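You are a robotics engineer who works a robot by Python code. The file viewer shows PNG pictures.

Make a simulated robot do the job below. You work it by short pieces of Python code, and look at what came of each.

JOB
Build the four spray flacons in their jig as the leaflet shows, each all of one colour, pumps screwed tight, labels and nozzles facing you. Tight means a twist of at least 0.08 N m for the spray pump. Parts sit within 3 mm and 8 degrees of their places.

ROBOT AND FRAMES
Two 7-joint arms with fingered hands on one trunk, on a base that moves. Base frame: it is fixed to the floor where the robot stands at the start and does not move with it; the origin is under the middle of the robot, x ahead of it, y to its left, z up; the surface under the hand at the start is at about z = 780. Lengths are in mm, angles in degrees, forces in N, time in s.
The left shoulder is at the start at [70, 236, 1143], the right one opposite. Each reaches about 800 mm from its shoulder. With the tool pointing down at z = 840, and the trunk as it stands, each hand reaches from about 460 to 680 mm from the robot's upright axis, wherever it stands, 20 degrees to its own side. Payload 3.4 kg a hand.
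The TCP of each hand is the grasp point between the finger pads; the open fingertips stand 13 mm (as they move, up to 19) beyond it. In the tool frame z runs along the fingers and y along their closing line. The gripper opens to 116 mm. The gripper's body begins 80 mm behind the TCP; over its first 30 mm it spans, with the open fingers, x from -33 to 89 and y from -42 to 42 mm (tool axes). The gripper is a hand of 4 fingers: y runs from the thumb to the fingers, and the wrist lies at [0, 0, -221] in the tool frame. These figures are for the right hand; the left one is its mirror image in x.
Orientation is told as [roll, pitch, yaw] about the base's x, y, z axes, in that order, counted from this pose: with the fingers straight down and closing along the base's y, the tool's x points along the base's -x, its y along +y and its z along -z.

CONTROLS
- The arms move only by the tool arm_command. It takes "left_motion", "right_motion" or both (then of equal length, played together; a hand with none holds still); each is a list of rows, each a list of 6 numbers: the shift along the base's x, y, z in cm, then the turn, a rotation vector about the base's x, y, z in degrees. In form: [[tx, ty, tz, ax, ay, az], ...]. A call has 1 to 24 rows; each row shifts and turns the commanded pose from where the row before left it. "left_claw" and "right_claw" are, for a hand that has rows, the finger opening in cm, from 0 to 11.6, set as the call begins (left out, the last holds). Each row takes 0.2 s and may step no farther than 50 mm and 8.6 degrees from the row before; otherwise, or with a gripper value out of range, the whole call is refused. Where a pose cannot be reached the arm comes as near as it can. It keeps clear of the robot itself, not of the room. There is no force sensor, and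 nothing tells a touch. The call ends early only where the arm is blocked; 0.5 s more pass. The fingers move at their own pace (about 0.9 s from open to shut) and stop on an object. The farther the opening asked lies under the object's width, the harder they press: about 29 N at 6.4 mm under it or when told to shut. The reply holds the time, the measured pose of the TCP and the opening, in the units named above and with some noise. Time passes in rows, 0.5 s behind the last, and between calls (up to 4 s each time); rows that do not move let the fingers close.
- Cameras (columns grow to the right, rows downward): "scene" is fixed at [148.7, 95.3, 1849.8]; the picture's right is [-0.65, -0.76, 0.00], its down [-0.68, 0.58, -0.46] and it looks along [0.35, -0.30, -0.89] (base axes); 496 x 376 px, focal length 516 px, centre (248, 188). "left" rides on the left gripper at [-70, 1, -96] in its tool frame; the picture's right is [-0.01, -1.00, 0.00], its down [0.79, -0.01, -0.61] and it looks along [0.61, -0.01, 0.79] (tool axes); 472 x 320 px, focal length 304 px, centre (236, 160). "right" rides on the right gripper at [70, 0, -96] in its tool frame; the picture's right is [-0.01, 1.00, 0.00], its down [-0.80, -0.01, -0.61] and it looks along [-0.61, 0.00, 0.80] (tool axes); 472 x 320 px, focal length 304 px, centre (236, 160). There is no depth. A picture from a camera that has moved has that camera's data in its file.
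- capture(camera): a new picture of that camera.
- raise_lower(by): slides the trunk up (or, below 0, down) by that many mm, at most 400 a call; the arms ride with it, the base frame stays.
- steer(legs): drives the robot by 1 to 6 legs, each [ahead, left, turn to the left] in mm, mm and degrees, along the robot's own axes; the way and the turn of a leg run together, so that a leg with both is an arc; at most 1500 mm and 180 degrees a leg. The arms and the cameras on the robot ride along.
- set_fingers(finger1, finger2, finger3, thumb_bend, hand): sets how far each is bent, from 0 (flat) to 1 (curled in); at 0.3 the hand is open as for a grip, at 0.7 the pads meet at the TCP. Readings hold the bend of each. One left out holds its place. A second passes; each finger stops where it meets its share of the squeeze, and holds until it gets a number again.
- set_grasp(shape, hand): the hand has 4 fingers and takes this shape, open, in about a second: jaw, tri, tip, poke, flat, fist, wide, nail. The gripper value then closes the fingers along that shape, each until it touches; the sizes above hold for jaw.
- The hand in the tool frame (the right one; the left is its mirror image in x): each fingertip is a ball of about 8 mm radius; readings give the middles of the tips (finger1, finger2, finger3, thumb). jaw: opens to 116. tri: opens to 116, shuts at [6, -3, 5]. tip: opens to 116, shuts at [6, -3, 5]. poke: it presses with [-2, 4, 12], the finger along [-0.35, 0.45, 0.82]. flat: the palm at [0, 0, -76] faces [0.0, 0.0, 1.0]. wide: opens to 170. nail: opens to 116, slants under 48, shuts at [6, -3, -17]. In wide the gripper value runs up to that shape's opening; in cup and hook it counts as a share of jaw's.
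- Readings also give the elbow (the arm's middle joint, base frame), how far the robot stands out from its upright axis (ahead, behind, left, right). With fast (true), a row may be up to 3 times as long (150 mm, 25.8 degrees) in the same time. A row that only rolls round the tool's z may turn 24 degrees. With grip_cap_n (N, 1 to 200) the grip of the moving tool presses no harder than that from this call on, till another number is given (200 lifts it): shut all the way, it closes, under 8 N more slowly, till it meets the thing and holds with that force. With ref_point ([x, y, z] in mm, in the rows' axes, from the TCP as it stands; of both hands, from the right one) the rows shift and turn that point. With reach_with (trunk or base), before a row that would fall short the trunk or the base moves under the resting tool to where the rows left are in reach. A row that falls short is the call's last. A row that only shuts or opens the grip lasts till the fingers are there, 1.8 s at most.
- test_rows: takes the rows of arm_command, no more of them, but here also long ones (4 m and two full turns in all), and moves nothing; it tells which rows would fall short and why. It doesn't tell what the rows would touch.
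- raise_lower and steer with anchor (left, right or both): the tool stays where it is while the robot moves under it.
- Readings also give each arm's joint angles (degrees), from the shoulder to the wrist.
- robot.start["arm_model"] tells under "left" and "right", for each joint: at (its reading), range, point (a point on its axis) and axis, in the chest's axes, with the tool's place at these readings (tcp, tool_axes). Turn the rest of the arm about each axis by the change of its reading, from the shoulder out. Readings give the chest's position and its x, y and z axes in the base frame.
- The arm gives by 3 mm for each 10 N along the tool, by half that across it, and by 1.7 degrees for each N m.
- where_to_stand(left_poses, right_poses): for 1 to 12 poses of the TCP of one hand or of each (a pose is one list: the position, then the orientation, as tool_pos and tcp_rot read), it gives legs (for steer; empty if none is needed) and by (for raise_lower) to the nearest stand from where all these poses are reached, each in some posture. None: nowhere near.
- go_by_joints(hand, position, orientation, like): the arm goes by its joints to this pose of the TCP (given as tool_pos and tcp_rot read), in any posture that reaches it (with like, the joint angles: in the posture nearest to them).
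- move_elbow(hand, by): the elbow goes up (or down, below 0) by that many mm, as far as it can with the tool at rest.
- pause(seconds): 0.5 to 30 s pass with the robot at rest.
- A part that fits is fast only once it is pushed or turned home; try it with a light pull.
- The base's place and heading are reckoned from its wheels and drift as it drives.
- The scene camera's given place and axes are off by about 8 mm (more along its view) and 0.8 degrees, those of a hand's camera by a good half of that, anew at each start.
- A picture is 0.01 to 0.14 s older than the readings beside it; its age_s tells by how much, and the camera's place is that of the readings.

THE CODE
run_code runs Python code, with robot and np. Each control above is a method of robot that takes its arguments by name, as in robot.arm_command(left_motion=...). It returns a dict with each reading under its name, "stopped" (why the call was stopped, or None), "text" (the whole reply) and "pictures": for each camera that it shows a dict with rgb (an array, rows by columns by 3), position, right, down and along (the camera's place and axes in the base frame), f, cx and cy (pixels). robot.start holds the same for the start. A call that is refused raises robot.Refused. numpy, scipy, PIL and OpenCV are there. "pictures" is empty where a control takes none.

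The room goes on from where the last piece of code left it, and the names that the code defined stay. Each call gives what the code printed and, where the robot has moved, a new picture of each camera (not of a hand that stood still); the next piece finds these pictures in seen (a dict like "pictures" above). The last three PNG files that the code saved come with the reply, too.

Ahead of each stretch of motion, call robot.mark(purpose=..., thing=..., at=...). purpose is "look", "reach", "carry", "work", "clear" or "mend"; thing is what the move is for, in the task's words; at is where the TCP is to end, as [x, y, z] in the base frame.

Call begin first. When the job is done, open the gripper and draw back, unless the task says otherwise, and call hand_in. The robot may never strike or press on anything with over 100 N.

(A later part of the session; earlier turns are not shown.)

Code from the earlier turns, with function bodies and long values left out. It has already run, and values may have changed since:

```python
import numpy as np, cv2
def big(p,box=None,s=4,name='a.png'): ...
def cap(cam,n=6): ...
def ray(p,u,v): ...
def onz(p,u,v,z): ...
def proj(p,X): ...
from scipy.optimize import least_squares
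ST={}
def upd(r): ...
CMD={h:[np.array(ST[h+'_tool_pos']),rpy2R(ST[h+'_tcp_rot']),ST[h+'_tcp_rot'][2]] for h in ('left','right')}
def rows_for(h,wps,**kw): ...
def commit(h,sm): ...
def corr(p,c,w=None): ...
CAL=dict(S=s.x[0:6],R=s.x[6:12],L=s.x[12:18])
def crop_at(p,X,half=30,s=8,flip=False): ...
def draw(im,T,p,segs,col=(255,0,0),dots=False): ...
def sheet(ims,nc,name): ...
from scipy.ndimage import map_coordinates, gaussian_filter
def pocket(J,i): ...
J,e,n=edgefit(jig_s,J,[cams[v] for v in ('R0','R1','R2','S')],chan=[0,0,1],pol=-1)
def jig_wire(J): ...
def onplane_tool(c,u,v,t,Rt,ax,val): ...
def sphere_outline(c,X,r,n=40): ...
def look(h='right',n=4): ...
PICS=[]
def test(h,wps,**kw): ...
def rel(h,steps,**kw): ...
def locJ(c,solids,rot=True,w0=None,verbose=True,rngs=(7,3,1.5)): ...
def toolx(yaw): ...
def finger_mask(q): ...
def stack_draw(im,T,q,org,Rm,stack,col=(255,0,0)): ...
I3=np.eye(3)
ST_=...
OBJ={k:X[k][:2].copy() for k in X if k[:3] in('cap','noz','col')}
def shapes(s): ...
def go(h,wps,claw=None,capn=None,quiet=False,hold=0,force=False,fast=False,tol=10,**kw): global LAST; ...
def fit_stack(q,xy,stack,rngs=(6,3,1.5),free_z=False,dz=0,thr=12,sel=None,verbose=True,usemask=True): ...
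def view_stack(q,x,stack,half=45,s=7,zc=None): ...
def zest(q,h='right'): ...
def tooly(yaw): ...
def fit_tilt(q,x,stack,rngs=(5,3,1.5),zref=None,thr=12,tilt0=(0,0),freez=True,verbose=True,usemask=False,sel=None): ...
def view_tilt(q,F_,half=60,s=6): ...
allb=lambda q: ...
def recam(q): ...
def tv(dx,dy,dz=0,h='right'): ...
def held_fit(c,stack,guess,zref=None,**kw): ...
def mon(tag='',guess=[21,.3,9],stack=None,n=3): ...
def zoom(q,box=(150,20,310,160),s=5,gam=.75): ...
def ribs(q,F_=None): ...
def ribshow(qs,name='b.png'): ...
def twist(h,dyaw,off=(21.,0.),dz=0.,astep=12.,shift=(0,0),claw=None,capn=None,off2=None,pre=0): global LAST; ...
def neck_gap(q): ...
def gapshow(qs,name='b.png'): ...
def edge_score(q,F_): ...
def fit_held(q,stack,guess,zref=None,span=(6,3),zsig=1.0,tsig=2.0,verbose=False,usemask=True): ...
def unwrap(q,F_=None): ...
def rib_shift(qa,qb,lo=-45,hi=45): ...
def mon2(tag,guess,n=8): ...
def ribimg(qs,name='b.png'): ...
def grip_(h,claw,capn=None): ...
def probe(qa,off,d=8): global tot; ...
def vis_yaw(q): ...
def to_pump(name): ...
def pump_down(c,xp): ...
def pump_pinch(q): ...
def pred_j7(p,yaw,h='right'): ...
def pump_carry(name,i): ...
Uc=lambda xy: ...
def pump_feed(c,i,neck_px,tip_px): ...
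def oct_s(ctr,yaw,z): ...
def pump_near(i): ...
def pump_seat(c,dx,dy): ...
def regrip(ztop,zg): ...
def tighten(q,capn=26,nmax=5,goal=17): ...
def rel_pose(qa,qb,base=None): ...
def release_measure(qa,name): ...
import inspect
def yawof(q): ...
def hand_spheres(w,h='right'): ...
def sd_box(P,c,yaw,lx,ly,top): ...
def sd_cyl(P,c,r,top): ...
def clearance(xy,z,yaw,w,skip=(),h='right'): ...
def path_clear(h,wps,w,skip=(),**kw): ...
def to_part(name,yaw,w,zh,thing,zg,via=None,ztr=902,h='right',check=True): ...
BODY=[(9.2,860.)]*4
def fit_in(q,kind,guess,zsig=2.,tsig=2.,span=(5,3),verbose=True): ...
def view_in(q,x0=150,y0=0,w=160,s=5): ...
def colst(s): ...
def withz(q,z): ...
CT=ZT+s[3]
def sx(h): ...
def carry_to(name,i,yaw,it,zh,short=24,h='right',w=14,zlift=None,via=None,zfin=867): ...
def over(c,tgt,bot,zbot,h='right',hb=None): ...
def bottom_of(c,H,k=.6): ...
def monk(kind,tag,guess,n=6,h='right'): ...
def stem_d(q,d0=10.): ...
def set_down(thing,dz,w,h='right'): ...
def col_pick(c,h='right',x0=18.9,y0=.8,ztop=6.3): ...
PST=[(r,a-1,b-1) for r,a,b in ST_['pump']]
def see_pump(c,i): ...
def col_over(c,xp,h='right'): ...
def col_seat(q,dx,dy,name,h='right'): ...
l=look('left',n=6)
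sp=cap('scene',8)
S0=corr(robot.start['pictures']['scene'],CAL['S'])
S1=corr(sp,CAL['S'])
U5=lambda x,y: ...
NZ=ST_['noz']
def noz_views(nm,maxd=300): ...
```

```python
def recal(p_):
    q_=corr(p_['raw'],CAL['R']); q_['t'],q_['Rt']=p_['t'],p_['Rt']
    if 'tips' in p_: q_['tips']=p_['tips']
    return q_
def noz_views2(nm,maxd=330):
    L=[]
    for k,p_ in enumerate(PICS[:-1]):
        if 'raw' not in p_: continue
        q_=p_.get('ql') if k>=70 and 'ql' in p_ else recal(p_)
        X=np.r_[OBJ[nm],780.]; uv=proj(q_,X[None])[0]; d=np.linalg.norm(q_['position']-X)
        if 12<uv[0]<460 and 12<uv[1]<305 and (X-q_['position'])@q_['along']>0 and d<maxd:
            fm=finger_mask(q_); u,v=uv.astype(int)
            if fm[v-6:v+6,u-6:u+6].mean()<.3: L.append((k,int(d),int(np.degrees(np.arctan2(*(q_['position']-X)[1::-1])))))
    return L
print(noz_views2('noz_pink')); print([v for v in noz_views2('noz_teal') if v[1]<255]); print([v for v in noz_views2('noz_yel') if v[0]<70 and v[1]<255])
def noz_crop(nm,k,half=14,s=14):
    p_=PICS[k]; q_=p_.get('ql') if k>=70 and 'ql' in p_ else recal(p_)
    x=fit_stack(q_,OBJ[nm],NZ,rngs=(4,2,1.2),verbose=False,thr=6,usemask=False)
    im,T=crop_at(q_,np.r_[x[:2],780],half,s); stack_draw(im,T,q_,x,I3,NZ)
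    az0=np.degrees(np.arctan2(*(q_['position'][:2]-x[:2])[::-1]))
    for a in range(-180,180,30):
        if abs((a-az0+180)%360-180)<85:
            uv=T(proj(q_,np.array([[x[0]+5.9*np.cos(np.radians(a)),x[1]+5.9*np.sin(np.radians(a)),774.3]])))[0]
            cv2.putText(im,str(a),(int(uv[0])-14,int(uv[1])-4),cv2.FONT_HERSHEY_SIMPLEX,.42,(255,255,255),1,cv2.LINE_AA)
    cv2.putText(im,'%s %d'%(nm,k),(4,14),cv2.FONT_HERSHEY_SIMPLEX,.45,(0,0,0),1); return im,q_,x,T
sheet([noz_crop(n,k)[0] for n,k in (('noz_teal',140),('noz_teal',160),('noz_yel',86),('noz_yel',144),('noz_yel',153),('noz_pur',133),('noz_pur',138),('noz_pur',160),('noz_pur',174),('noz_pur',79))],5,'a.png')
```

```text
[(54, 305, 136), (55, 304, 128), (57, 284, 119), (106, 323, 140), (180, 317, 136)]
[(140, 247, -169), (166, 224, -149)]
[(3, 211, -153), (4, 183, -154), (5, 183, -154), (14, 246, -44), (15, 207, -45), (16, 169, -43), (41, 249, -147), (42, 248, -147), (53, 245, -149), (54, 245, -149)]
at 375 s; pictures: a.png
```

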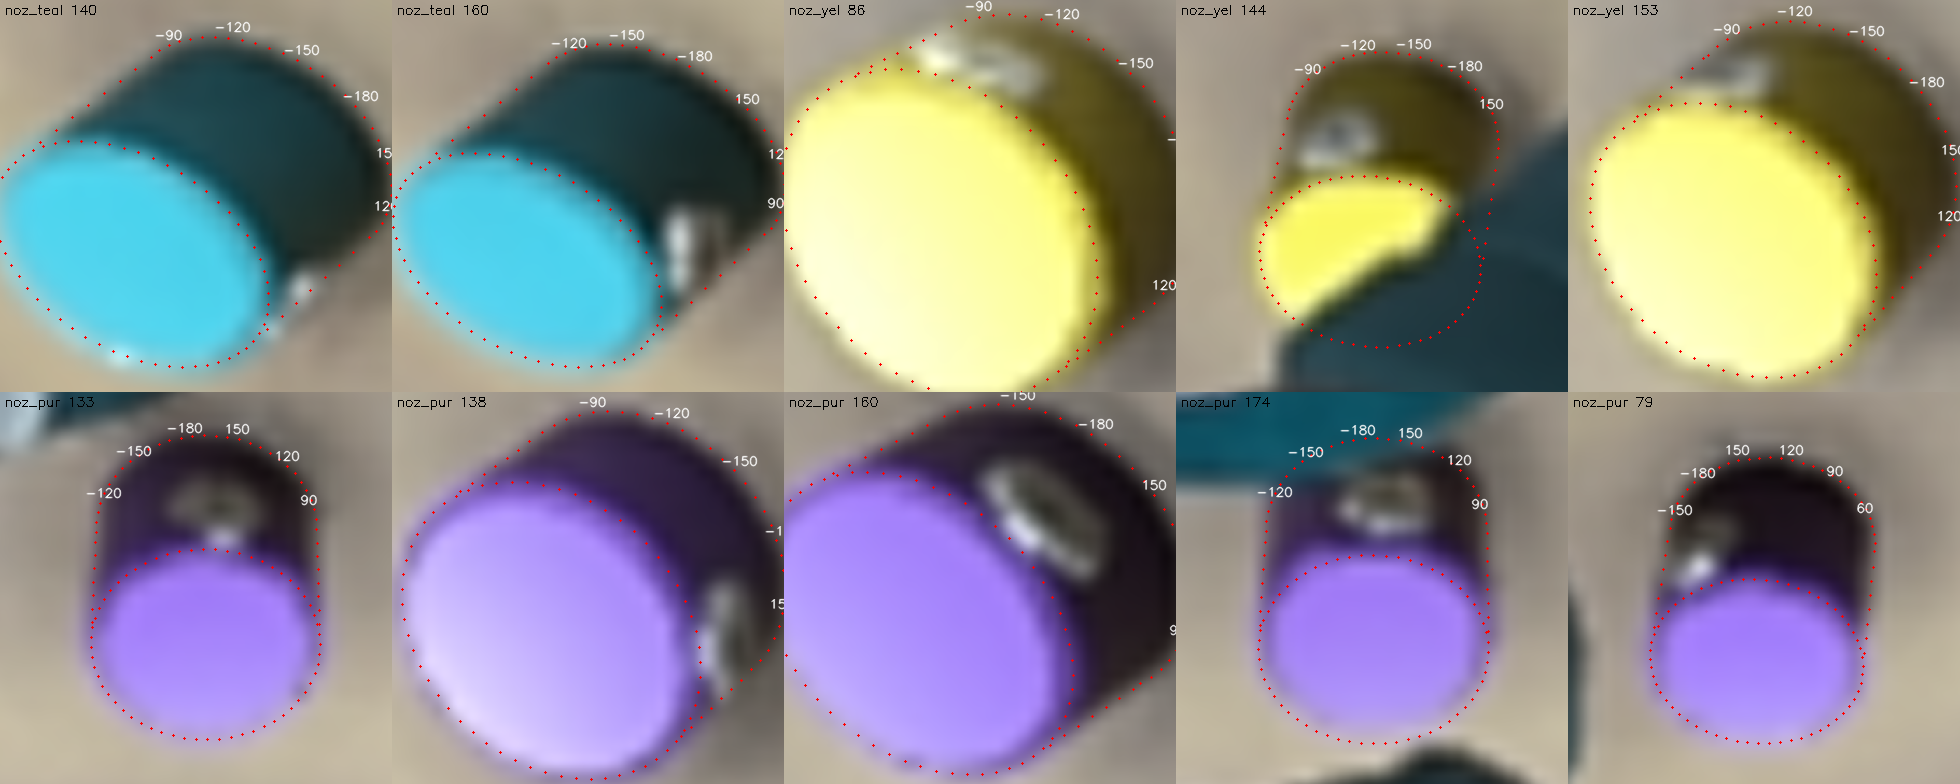

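```python
def any_views(nm,maxd=420):
    L=[]
    for k,p_ in enumerate(PICS[:-1]):
        if 'raw' not in p_: continue
        q_=recal(p_); X=np.r_[OBJ[nm],780.]; uv=proj(q_,X[None])[0]; d=np.linalg.norm(q_['position']-X); az=int(np.degrees(np.arctan2(*(q_['position']-X)[1::-1])))
        if 8<uv[0]<464 and 8<uv[1]<305 and (X-q_['position'])@q_['along']>0 and d<maxd and not(100<az<150): L.append((k,int(d),az,int(uv[0]),int(uv[1])))
    return L
V=any_views('noz_pink'); print(V)
ks=[v[0] for v in sorted(V,key=lambda v:v[1])][:10]
sheet([noz_crop('noz_pink',k)[0] for k in ks],5,'a.png')
for nm in ('noz_pink','noz_teal','noz_yel','noz_pur'):
    out=[]
    for yaw in range(-60,200,10):
        tg=OBJ[nm]-18.8*toolx(yaw); c1=min(clearance(tg,795.5,yaw,w_,(nm,)) for w_ in (22,6,-5))
        out.append('%d:%.0f%s'%(yaw,c1[0],'(%s)'%c1[1] if c1[0]<5 else ''))
    print(nm,' '.join(out))
print([(y,round(pred_j7([*(OBJ['noz_teal']-18.8*toolx(y)),795.5],y))) for y in (-10,-20,-30)])
```

```text
[(117, 267, 168, 22, 144), (118, 266, 168, 21, 145), (119, 271, 166, 49, 165), (120, 274, 164, 71, 184), (121, 278, 163, 99, 198), (122, 280, 161, 126, 211), (123, 280, 159, 149, 220), (124, 280, 160, 150, 223), (177, 208, 177, 309, 192), (178, 188, 178, 322, 235), (179, 187, 179, 324, 230), (185, 178, -104, 137, 121), (186, 158, -103, 122, 159), (187, 158, -103, 122, 159), (188, 296, 159, 98, 143), (189, 288, 164, 104, 174), (190, 285, 164, 97, 181), (191, 277, 164, 93, 190), (192, 281, 164, 94, 186)]
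noz_pink -60:9 -50:4(cap_pur) -40:-2(cap_pur) -30:-5(cap_pur) -20:-3(cap_pur) -10:1(cap_pur) 0:8 10:7 20:7 30:7 40:0(cap_yel) 50:-3(cap_yel) 60:-3(cap_yel) 70:2(cap_yel) 80:8 90:12 100:14 110:12 120:7 130:1(cap_yel) 140:-3(cap_yel) 150:-2(cap_yel) 160:1(cap_yel) 170:8 180:9 190:7
noz_teal -60:-12(cap_pink) -50:-6(cap_pink) -40:-6(cap_pink) -30:-8(cap_pink) -20:-8(cap_pink) -10:-8(cap_pink) 0:-4(cap_pink) 10:2(cap_pink) 20:9 30:14 40:19 50:23 60:25 70:26 80:24 90:21 100:16 110:11 120:5 130:-1(cap_pink) 140:-7(cap_pink) 150:-8(cap_pink) 160:-8(cap_pink) 170:-8(cap_pink) 180:-3(cap_pink) 190:-8(cap_pink)
noz_yel -60:2(noz_pur) -50:3(p0) -40:-3(p0) -30:-2(p0) -20:-2(p0) -10:-3(p0) 0:-2(p0) 10:7 20:13 30:9 40:5(jig) 50:2(jig) 60:-0(jig) 70:-1(jig) 80:-2(jig) 90:-7(jig) 100:-10(b0) 110:-12(b0) 120:-13(b0) 130:-14(jig) 140:-13(jig) 150:-12(jig) 160:-8(jig) 170:-6(jig) 180:-9(jig) 190:-12(jig)
noz_pur -60:4(jig) -50:8 -40:5 -30:-3(p1) -20:-3(p1) -10:-3(p1) 0:-5(cap_pink) 10:-3(p1) 20:1(cap_pink) 30:4(noz_yel) 40:-1(noz_yel) 50:-2(noz_yel) 60:-1(jig) 70:-2(jig) 80:-3(jig) 90:-8(jig) 100:-9(b1) 110:-14(b1) 120:-15(b1) 130:-14(jig) 140:-14(jig) 150:-13(jig) 160:-10(jig) 170:-8(jig) 180:-11(jig) 190:-14(jig)
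[(-10, 140), (-20, 150), (-30, 160)]
at 375 s; pictures: a.png
```

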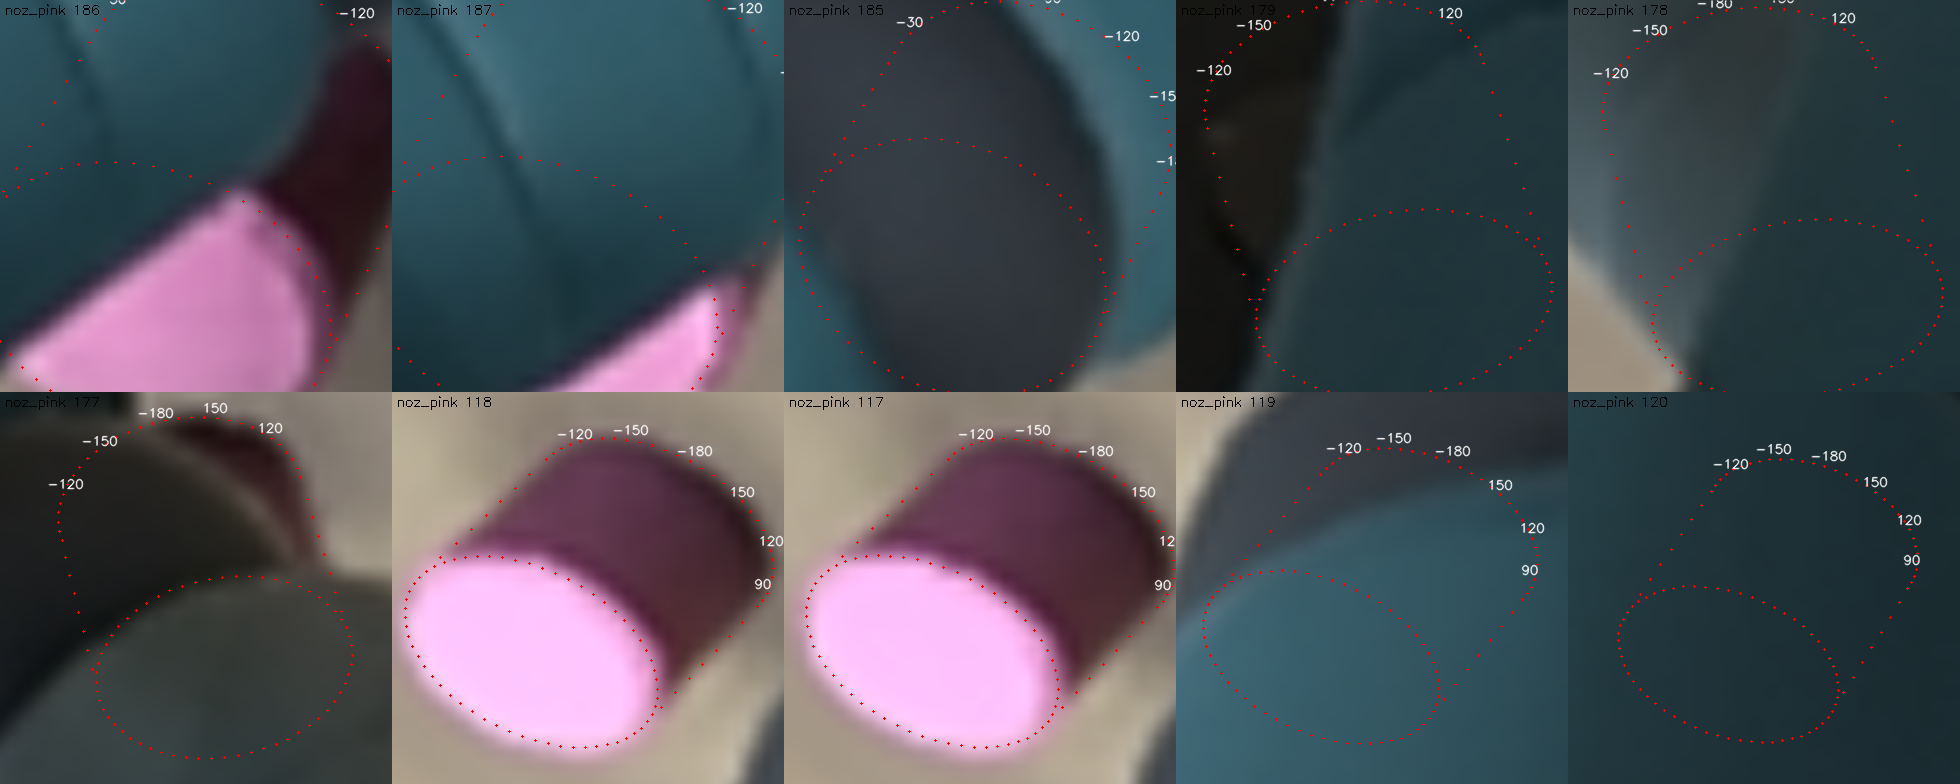

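```python
S1=corr(cap('scene',16),CAL['S']); q=look(n=2)
im,T=crop_at(S1,q['t']+q['Rt']@[45,0,-80],36,14)
def tl(P): return q['t']+np.array(P,float)@q['Rt'].T
draw(im,T,S1,[tl([[33,-20,-73.5],[89,-20,-73.5],[89,20,-73.5],[33,20,-73.5],[33,-20,-73.5]])],dots=False)
for P in ([70,0,-89.5],[19,22,11.5],[19,-22,11.5],[0,0,-73.5]):
    uv=T(proj(S1,tl([P])))[0]; cv2.circle(im,tuple(int(v) for v in uv),4,(0,255,0),-1)
sheet([im],1,'a.png'); print(q['Rt'].T@(q['position']-q['t']))
```

```text
[ 72.3   7.6 -97.8]
at 375 s; pictures: a.png
```

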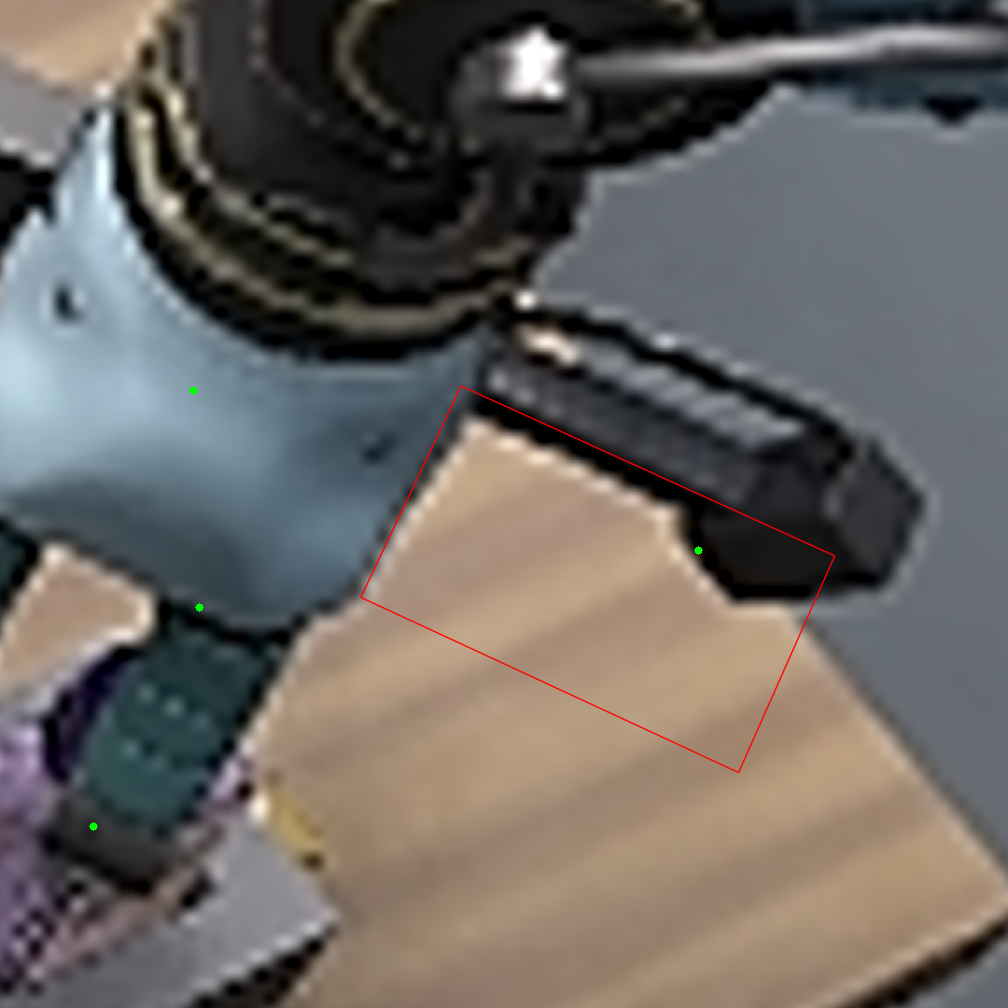

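```python
src=inspect.getsource(hand_spheres).replace("""    for x in np.arange(36,84,7.8):
        for y in np.arange(-20,21,8): S.append((m*x,y,-79.5,6))""","""    for x in (66,74,82):
        for y in (-5,5): S.append((m*x,y,-90,7))"""); exec(src); print(len(hand_spheres(20)))
def go2(W,claw={},capn=None,fast=False,kw={}):
    global LAST
    n=max(len(rows_for(h,W[h],**kw.get(h,{}))[0]) for h in W); a={}; sms={}
    for h in W:
        rows,sms[h]=rows_for(h,W[h],n=n,**kw.get(h,{})); a[h+'_motion']=rows
    t=robot.test_rows(**a)['text']; print(n,t[:300] if not t.startswith('every') else 'ok')
    if not t.startswith('every'): raise RuntimeError(t)
    for h in claw: a[h+'_claw']=claw[h]/10
    if capn: a['grip_cap_n']=capn
    if fast: a['fast']=True
    LAST=r=upd(robot.arm_command(**a)); head=r['text'].split('clock:')[0].strip()
    if head: print('REPLY:',head)
    if r['stopped']: raise RuntimeError(r['text'])
    for h in W: commit(h,sms[h]); print(h,ST[h+'_tool_pos'],CMD[h][0],ST[h+'_joint angles'])
PC=np.array([597.,180.]); yl=-20; tl_=PC+18.8*toolx(yl); p=CMD['right'][0]; tr=OBJ['noz_pink']-18.8*toolx(140)
WR=[(p[0],p[1],902,CMD['right'][2],25),(tr[0],tr[1],885,140,45),(tr[0],tr[1],836,140,30)]
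WL=[(tl_[0],tl_[1],900,yl,30),(tl_[0],tl_[1],842,yl,20)]
print(path_clear('right',WR,26,('noz_pink',),astep=17,rad=14))
# later poses of the left hand, for reach only
tP=pocket(J,0)+18.8*toolx(-100)
test('left',WL+[(tl_[0],tl_[1],797,yl,40),(tl_[0],tl_[1],915,yl,45),(tP[0],tP[1],915,-100,50),(tP[0],tP[1],860,-100,50)],step=50,ease=False)
robot.mark(purpose='reach',thing='pink collar',at=[*map(float,tl_),798.5])
go2({'right':WR,'left':WL},claw={'left':32,'right':26},capn=11,fast=True,kw={'right':dict(astep=17,rad=14),'left':dict(rad=25)})
l=look('left',n=8); r32=[p_ for p_ in PICS if 'tips' in p_ and abs(p_['tips'][0][1]-p_['tips'][3][1]-48)<1.6 and p_ is not l]; print(len(r32),ST['left_fingertips'])
big(l['rgb'],None,3,'a.png')
```

```text
129
(np.float64(-1.3), 'p3', array([ 322., -513.,  872.,   20.]))
22 every row is in reach
11 ok
right [435.7, -572.9, 836.1] [ 435.  -572.9  836. ] [43.8, 75.7, -58.5, 97.5, -102.2, 77.8, -29.9]
left [579.2, 186.5, 840.6] [579.3 186.4 842. ] [74.2, 42.5, -85.2, 59.3, -97.2, 79.0, -92.9]
12 [[-18.8, 23.4, 5.4], [19.2, 24.8, 5.5], [18.6, -25.4, 5.2], [-18.4, -23.9, 5.0]]
at 378 s; pictures: scene, right, left, a.png
```

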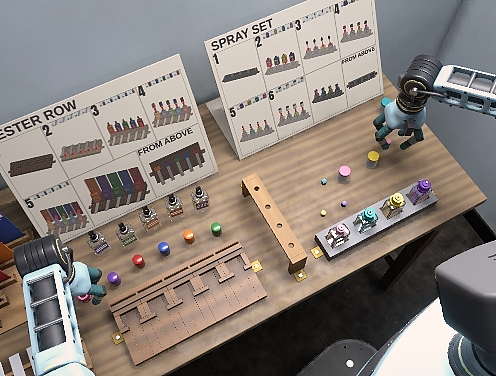

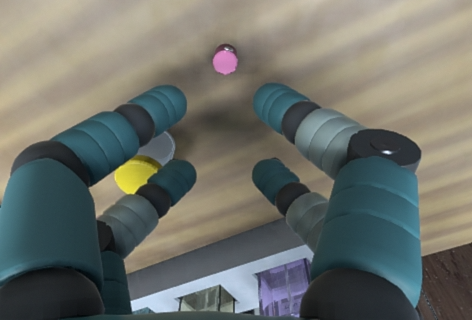

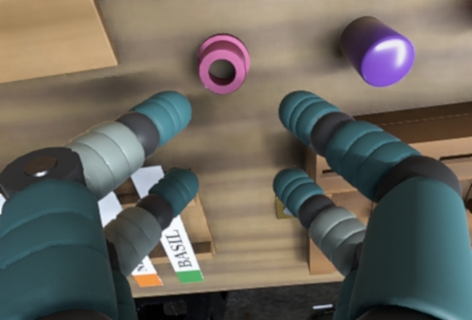

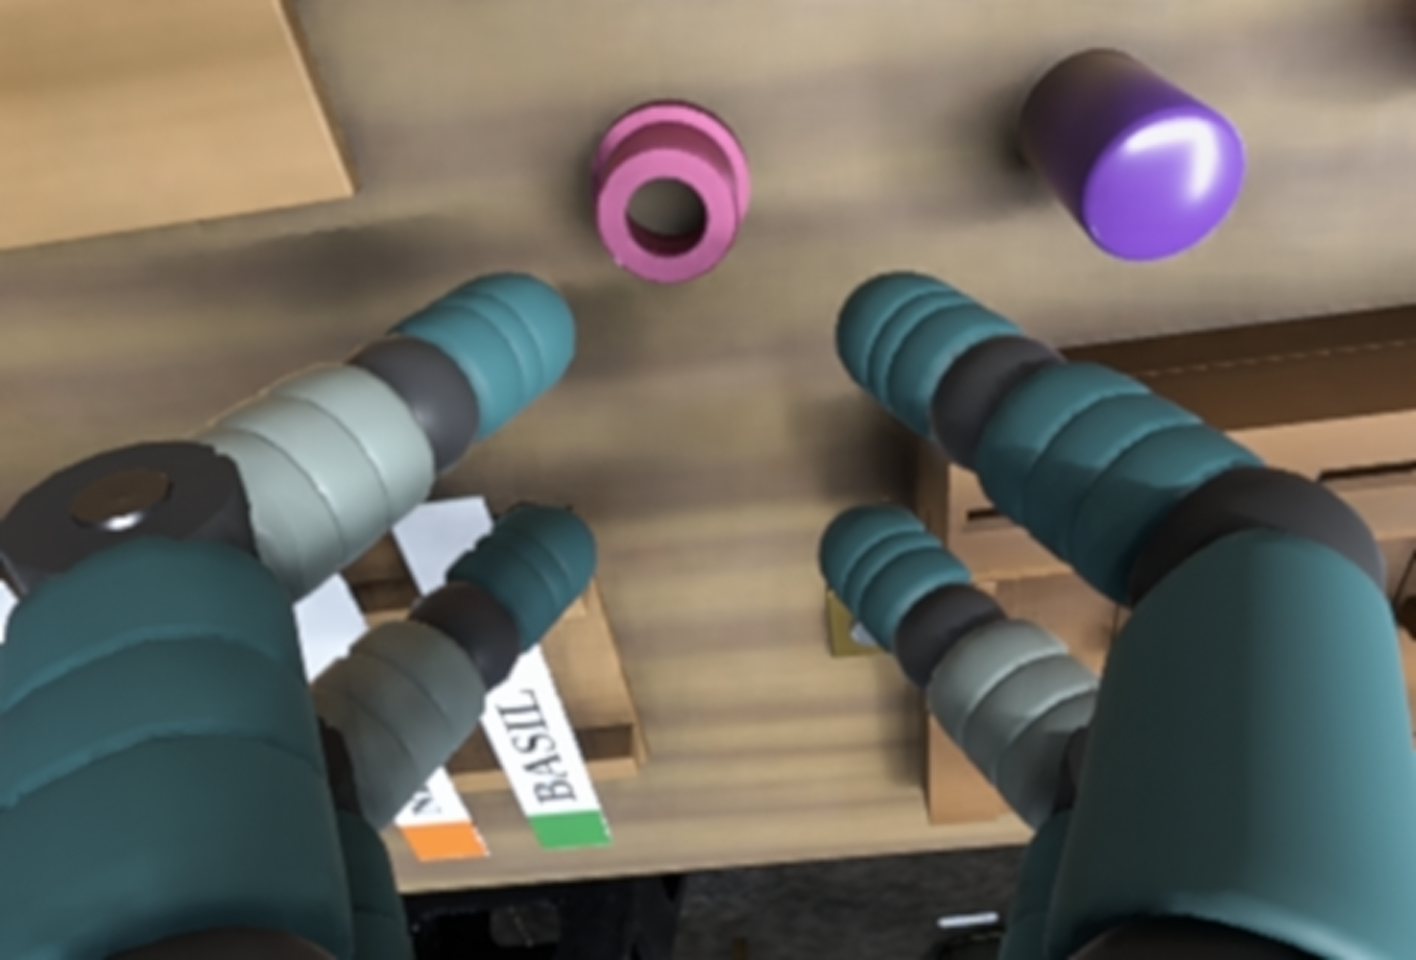

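```python
def tip_edges(q,cs,r=8.):
    """edge points round the free ends of the fingertips; cs: guessed centres in the tool frame"""
    out=[]
    for c_ in cs:
        C=q['t']+q['Rt']@c_; uvc=proj(q,C[None])[0]; d=np.linalg.norm(C-q['position']); rp=304*r/d
        sg=1 if uvc[0]<230 else -1; pts=[]
        g=gaussian_filter(q['rgbf']**.5*16,(.6,.6,0))
        for a in np.radians(np.arange(-20,100,6)):
            n=np.array([sg*np.cos(a),-np.sin(a)]); s_=np.arange(rp-8,rp+8,.2); P=uvc+s_[:,None]*n
            v=np.stack([map_coordinates(g[...,k],[P[:,1],P[:,0]],order=1) for k in range(3)],1); f_=v[:,0]-.8*v[:,2]
            k=np.argmax(np.gradient(f_)); pts.append(P[k])
        out.append(np.array(pts))
    return out
def ang_res(q,pts,c_,r=8.):
    C=q['t']+q['Rt']@c_-q['position']; d=np.linalg.norm(C); D=np.array([ray(q,*p_) for p_ in pts]); D/=np.linalg.norm(D,axis=1)[:,None]
    return (np.arccos(D@C/d)-np.arcsin(r/d))*304
RS=[]
for p_ in r32[-8:]:
    q_=recal(p_); cs=[np.array([np.sign(tp[0])*19,tp[1],11.5]) for tp in p_['tips']]; E=tip_edges(q_,cs); row=[]
    for c_,e in zip(cs,E):
        o=least_squares(lambda y:ang_res(q_,e,np.r_[c_[0],y]),c_[1:],loss='cauchy',f_scale=.4); row.append([c_[0],*o.x,np.median(np.abs(o.fun))])
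    RS.append(row)
RS=np.array(RS); RB=np.median(RS,0); print(np.array2string(RB,precision=2)); print(np.array2string(RS[:,:,2],precision=1))
csL=[np.array([-b[0],b[1],b[2]]) for b in RB]
def lcam(y): 
    c_=CAL['L'].copy(); c_[:3]=y[:3]; q_=corr(l['raw'],c_); q_['t'],q_['Rt']=l['t'],l['Rt']; q_['rgbf']=l['rgbf']; return q_
y=np.r_[CAL['L'][:3],0.]
for it_ in range(3):
    cc=lambda y:[c_+[0,np.sign(c_[1])*y[3],0] for c_ in csL]
    E=tip_edges(lcam(y),cc(y))
    o=least_squares(lambda y:np.r_[np.concatenate([ang_res(lcam(y),e,c_) for e,c_ in zip(E,cc(y))]),y[3]/.5],y,loss='cauchy',f_scale=.4); y=o.x; print(np.array2string(y,precision=2),np.median(np.abs(o.fun)))
q_=lcam(y); print(q_['Rt'].T@(q_['position']-q_['t']))
im=cv2.resize(l['rgb'][20:220,130:340],None,fx=5,fy=5,interpolation=cv2.INTER_CUBIC); T=lambda uv:(np.asarray(uv)-[130,20])*5+2
draw(im,T,q_,[sphere_outline(q_,q_['t']+q_['Rt']@c_,8) for c_ in cc(y)],dots=True)
q_['tips']=l['tips']; it=fit_in(q_,'col',[-17,4,49],zsig=4,tsig=.3,span=(8,5)); stack_draw(im,T,q_,*q_['F']); sheet([im],1,'a.png'); print('kinematic',zest(l,'left')-CT, CMD['left'][0][2]-CT)
```

```text
[[ 19.    23.97   8.91   0.19]
 [-19.    23.98  11.22   0.24]
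 [-19.   -24.52  11.11   0.22]
 [ 19.   -24.18   9.38   0.28]]
[[ 8.6 10.5 10.7  8.5]
 [ 8.7 10.4 10.8  8.5]
 [ 8.9 11.3 11.4  8.7]
 [ 8.9 11.1 11.  10.4]
 [ 9.7 11.9 11.2 10.4]
 [ 8.8 11.2 10.8 10.1]
 [ 9.9 11.4 11.3 12.1]
 [ 9.  11.2 11.3  8.7]]
[ 1.42 -2.56  5.64  1.26] 1.368864248072433
[ 1.28 -4.29  2.49  0.08] 0.5754521153395404
[ 1.25 -4.45  3.43 -0.09] 0.492558403151373
[-71.5  -0.2 -90.6]
in tool [-17.97   6.57  51.55] lean [0.5 1.2] world [597.8 186.5 789.7] 203 0.13
kinematic 48.713073501506756 49.79840046683432
at 378 s; pictures: a.png
```

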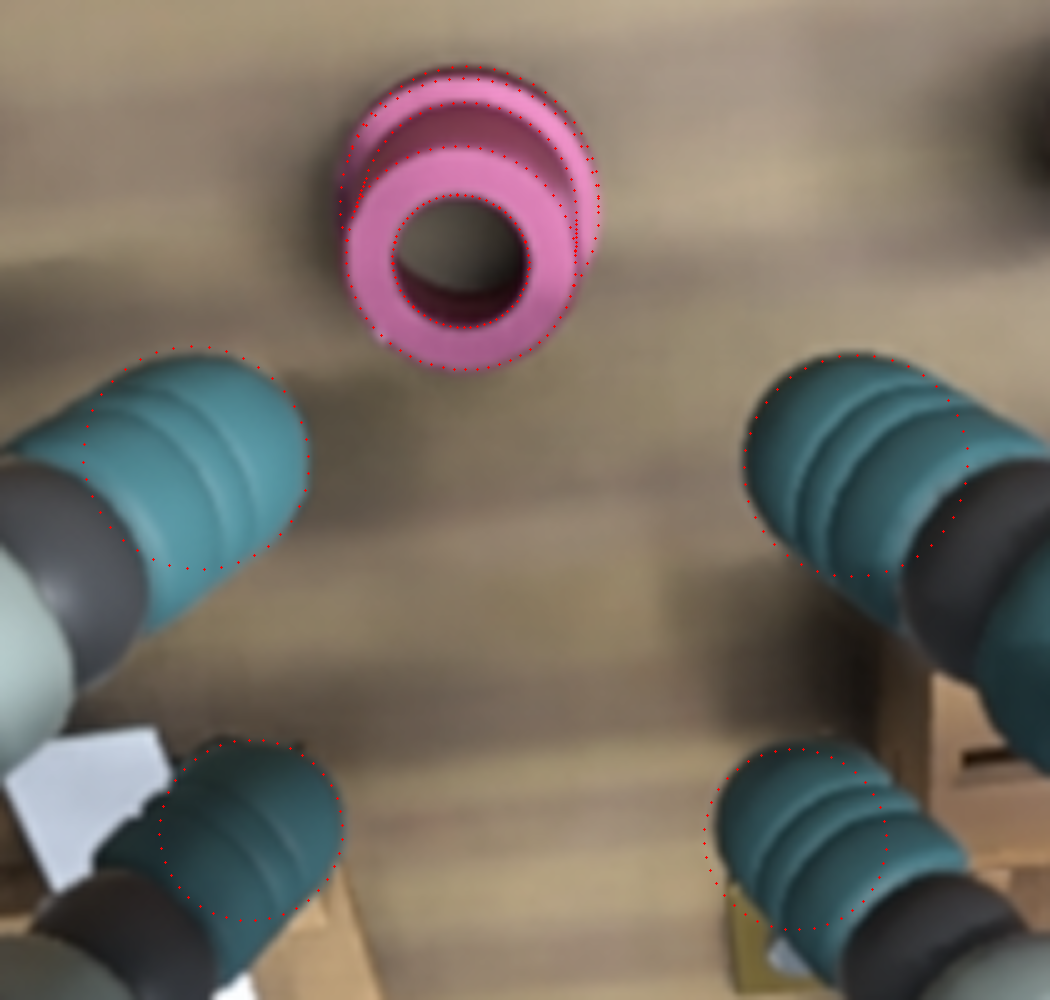

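```python
CAL['L'][:3]=y[:3]-1.5*np.array([0,-.17,.985])
c=corr(l['raw'],CAL['L']); 
for k in ('t','Rt','tips','rgbf','raw'): c[k]=l[k]
it=fit_in(c,'col',[-18.5,6.5,49.5],zsig=2,tsig=.5)
h='left'; dz=-((it[2]+zest(c,h)-CT)/2-6.5)
rel(h,[(tv(it[0]+18.9,it[1]-.3,-10,h),0,14),(tv(0,0,dz+10,h),0,14)],rad=4,quiet=True)
q=look(h,n=6); it=fit_in(q,'col',[-18.9,.3,6.5],tsig=.5); print(ST[h+'_tool_pos'],q['t'],CMD[h][0]); sheet([view_in(q,x0=156,y0=10)[0]],1,'a.png')
```

```text
in tool [-18.66   6.57  50.19] lean [1.1 1. ] world [598.5 186.2 791.1] 203 0.12
in tool [-19.14   0.88   6.44] lean [ 1.  -0.1] world [599.1 186.1 793. ] 205 0.17
[580.3, 192.0, 799.3] [580.8 191.8 799.4] [581.3 192.4 799.1]
at 379 s; pictures: scene, left, a.png
```

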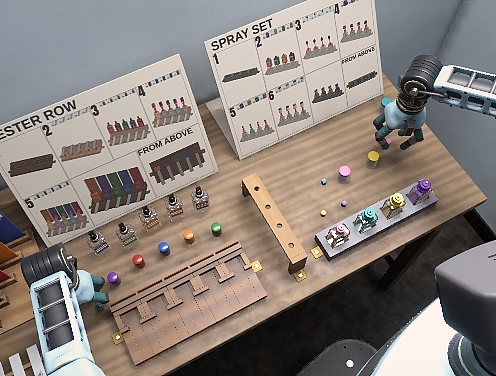

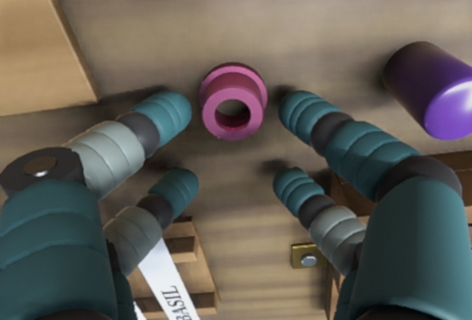

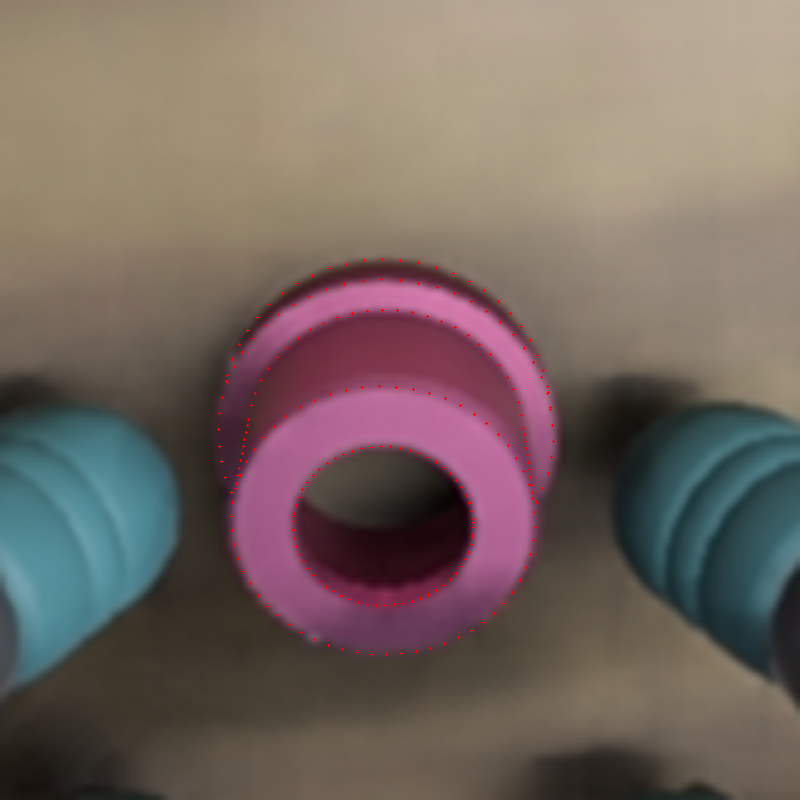

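```python
h='left'
grip_(h,0,11); upd(robot.arm_command(left_motion=[[0.]*6])); print(ST['left_fingertips'])
g=look(h,n=5); fit_in(g,'col',[-19,.5,6.4]); sheet([view_in(g,x0=156,y0=10)[0]],1,'b.png')
if abs(g['it'][0]+18.9)<2.2:
    it=g['it']; yaw=-95; p=CMD[h][0]; fin=pocket(J,0)-it[0]*toolx(yaw)-it[1]*tooly(yaw); tg=fin+20*toolx(yaw)
    robot.mark(purpose='carry',thing='pink collar',at=[*map(float,fin),867])
    go(h,[(p[0],p[1],p[2]+12,-20,12),(p[0]-8,p[1]-4,905,-22,35),((p[0]+tg[0])/2,(p[1]+tg[1])/2,925,-58,48),(tg[0],tg[1],907,yaw,42)],rad=40,quiet=True)
    print(ST[h+'_tool_pos'],CMD[h][0],ST[h+'_joint angles'],ST[h+'_fingertips'],ST['chest position'],ST['right_tool_pos'])
    c=look(h,n=8); fit_in(c,'col',it)
    im,T=view_in(c,x0=140,w=190,s=5); draw(im,T,c,jig_wire(J),dots=False); stack_draw(im,T,c,np.r_[pocket(J,0),0],I3,PST); sheet([im],1,'a.png')
```

```text
[[-18.6, 17.6, 5.0], [19.7, 4.8, 4.1], [19.3, -5.7, 3.3], [-19.5, -15.8, 3.8]]
in tool [-19.65   1.06   5.22] lean [0.8 1.2] world [599.6 186.2 794.3] 164 0.15
[345.5, -266.4, 908.2] [ 347.8 -266.5  907. ] [80.4, -3.1, -91.1, 91.4, -99.8, 89.9, -90.2] [[-19.5, 17.1, 4.9], [19.7, 4.8, 4.1], [19.3, -5.7, 3.3], [-19.5, -15.8, 3.8]] [3.6, -155.7, 1181.8] [435.8, -572.8, 836.0]
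in tool [-19.88   0.96   5.35] lean [0.7 1.5] world [ 344.9 -286.3  901.6] 149 0.19
at 385 s; pictures: scene, left, b.png, a.png
```

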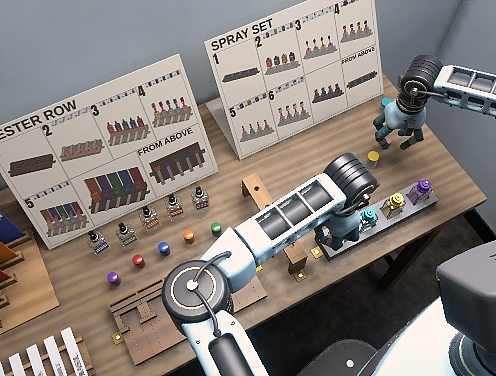

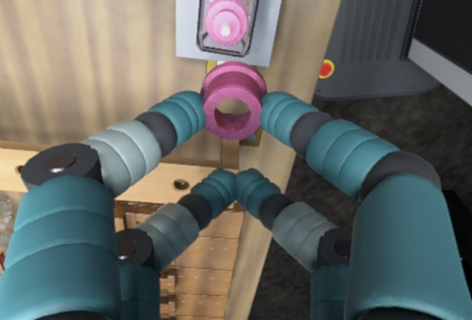

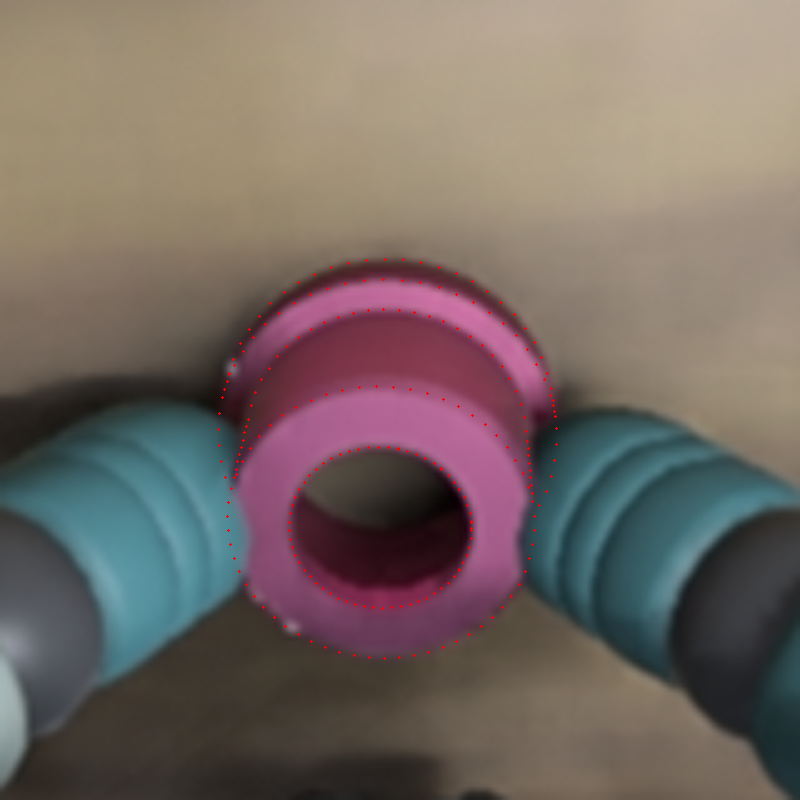

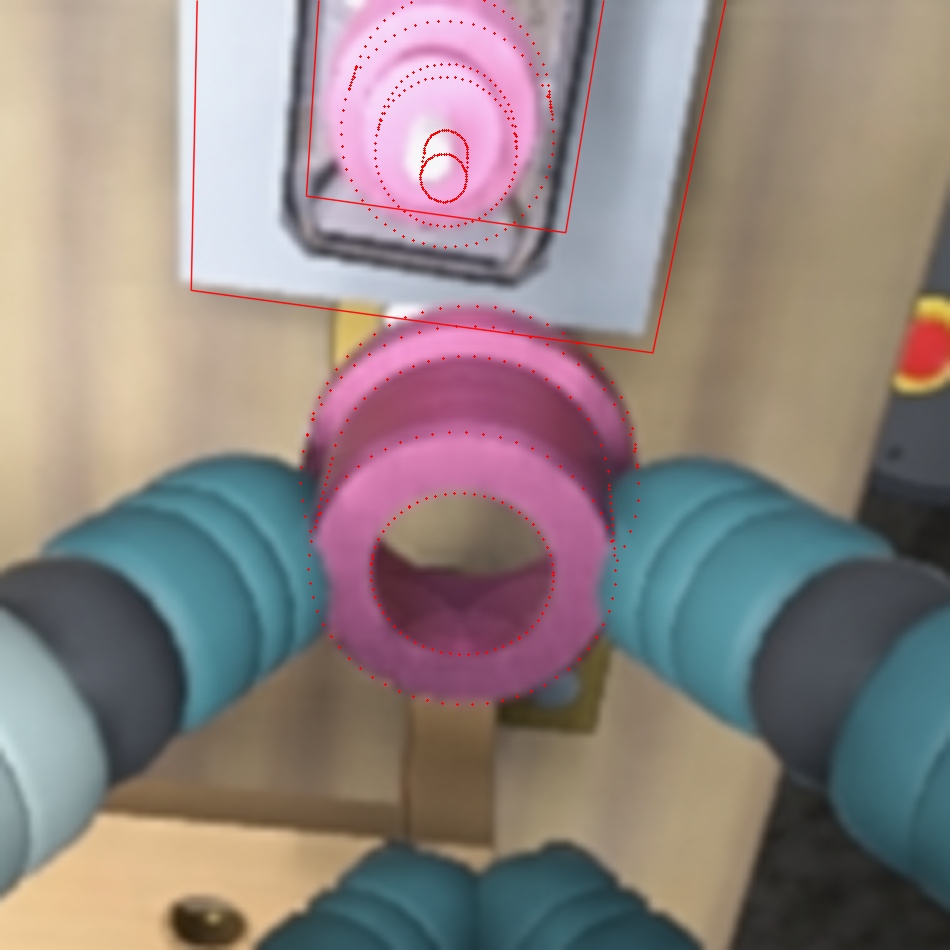

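```python
cl=locJ(c,allb,rngs=(5,2.5,1.5)); c['ql']=cl
xp=fit_stack(cl,pocket(J,0),PST,rngs=(4,2,1.5),thr=5); print(pocket(J,0))
im,T=view_in(c,x0=156,s=5); stack_draw(im,T,cl,xp,I3,PST); sheet([im],1,'b.png')
if np.linalg.norm(xp[:2]-pocket(J,0))<2.5:
    q,im=col_over(c,xp,'left'); sheet([im],1,'a.png')
```

```text
locJ [-1.92  2.04  0.36  0.02  0.04 -0.96] 74 0.28 [ 343.7 -264.3  907.4]
fit [ 345.09 -305.61    0.  ] 191 0.4 in tool [-41.09   4.77  47.73]
[ 345.4 -306. ]
move [-21.1   4.1] -21.133611346916723
in tool [-19.89  -0.35   5.33] lean [ 0.6 -1.7] world [ 347.4 -307.5  882. ] 167 0.14
locJ [-1.72  0.23  0.16  0.    0.01 -0.01] 14 0.19 [ 347.6 -287.4  887.5]
pump in tool [-18.4  -1.1  27.9] bottom [-20.   -0.   23.2]
at 387 s; pictures: scene, left, b.png, a.png
```

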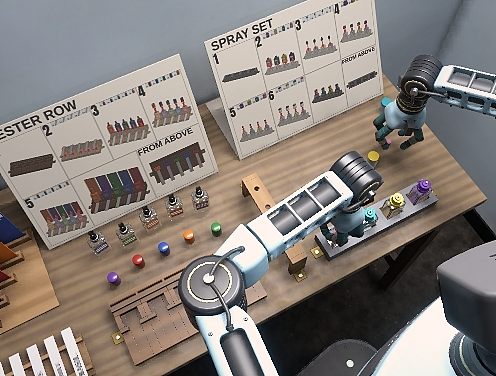

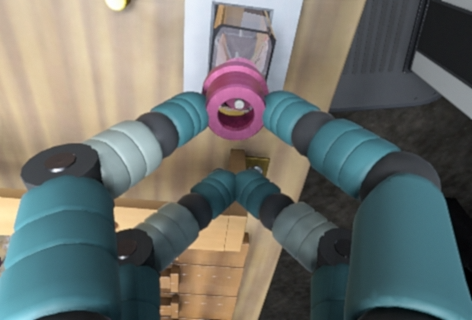

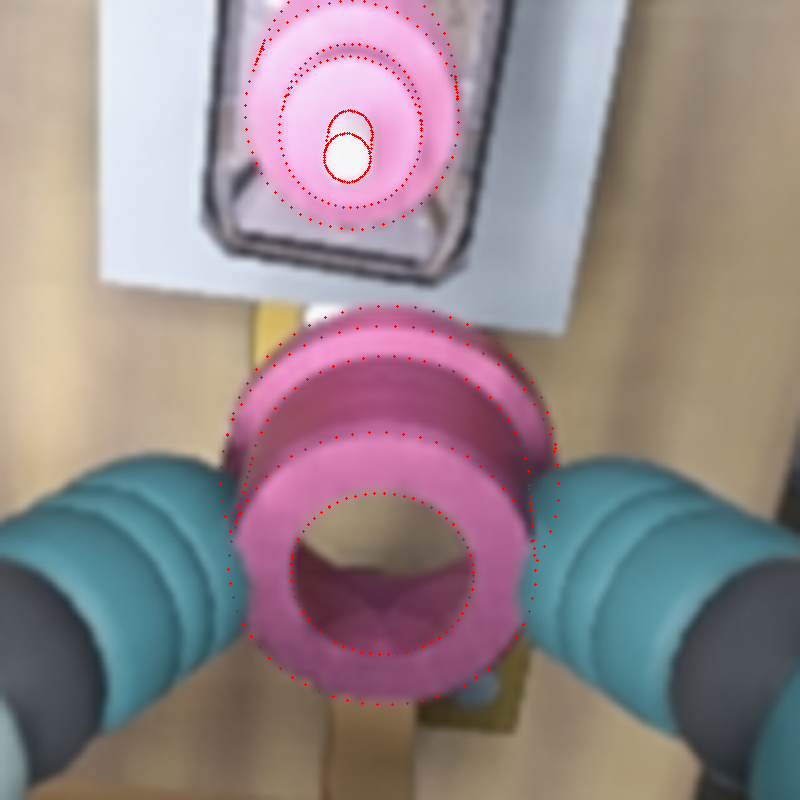

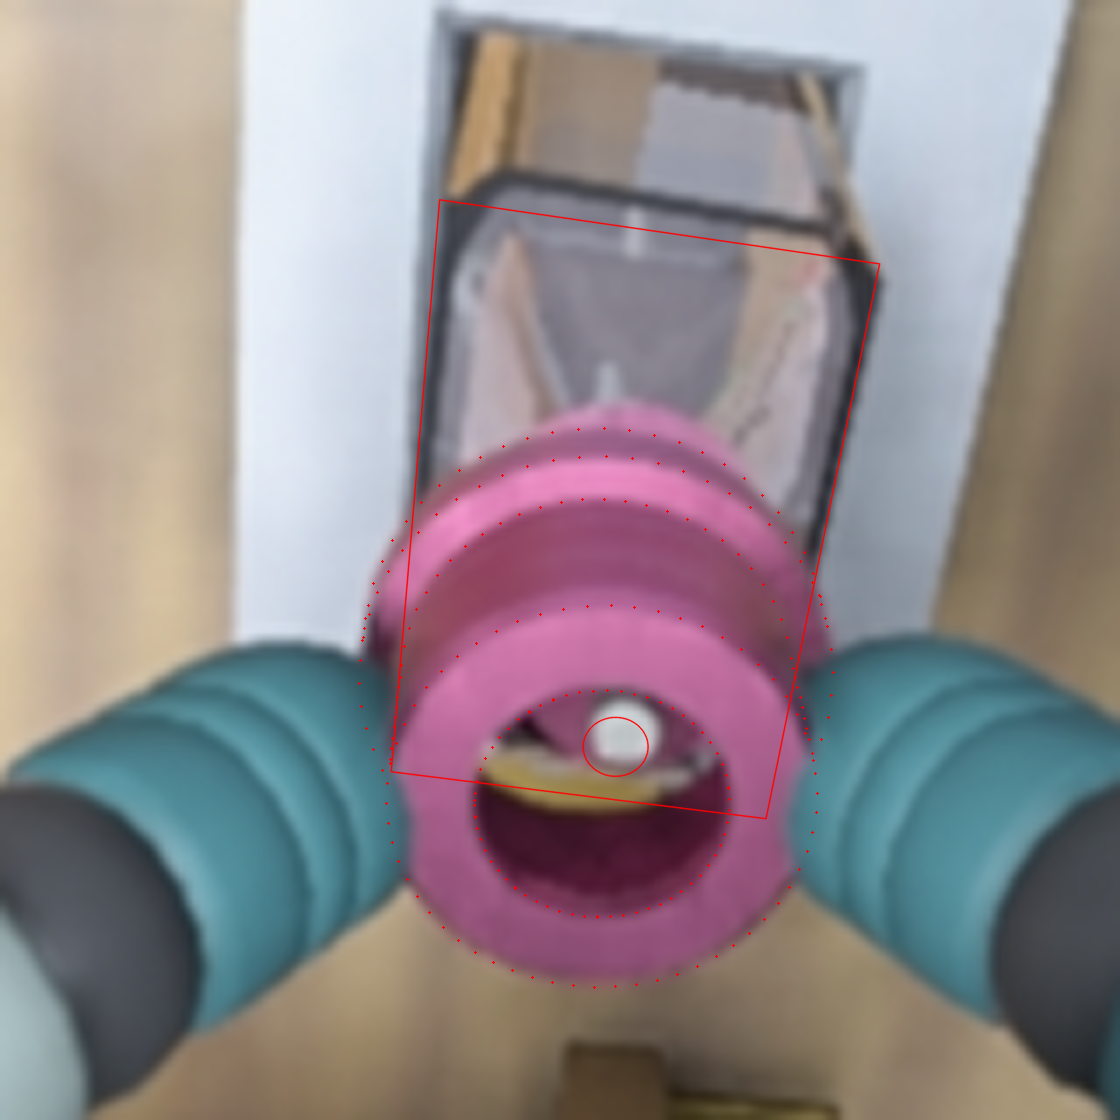

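```python
exec(inspect.getsource(stem_d).replace("(.5,.5,0))[...,0]","(.5,.5,0)).min(2)"))
zs=(q['t'][2]+ST['left_tool_pos'][2]+CMD['left'][0][2])/3-872.2
st_=onplane_tool(q,*Uc((624,732)),q['t'],q['Rt'],2,zs); b=bottom_of(q,17.9); print(st_,b)
q,sd=col_seat(q,st_[0]-b[0],st_[1]-b[1],'pink','left')
```

```text
[-19.6  -1.5  14.6] [-20.   -0.   23.2]
entered cmd z 877.9 read 878.6 cam 879.1 loc 879.3 in tool [-19.96  -0.03   4.98] lean [ 1.2 -0.3] world [ 345.  -307.1  874.3] 16.4 -15.0
stem (np.float64(-0.61), np.float64(-0.4), 89)
pressed cmd z 858.0 read 864.2 cam 863.9 loc 864.6 in tool [-20.23   0.52   0.71] lean [-0.3 -0.4] world [ 344.5 -307.8  864.1] 16.4 -14.5
stem (np.float64(9.7), np.float64(-0.1), 65)
pulled cmd z 870.1 read 869.8 cam 870.2 loc 870.3 in tool [-20.02  -0.01   3.42] lean [ 0.9 -0.6] world [ 344.9 -305.9  866.8] 16.4 -16.3
stem (np.float64(9.75), np.float64(-0.1), 68)
at 391 s; pictures: scene, left, a.png
```

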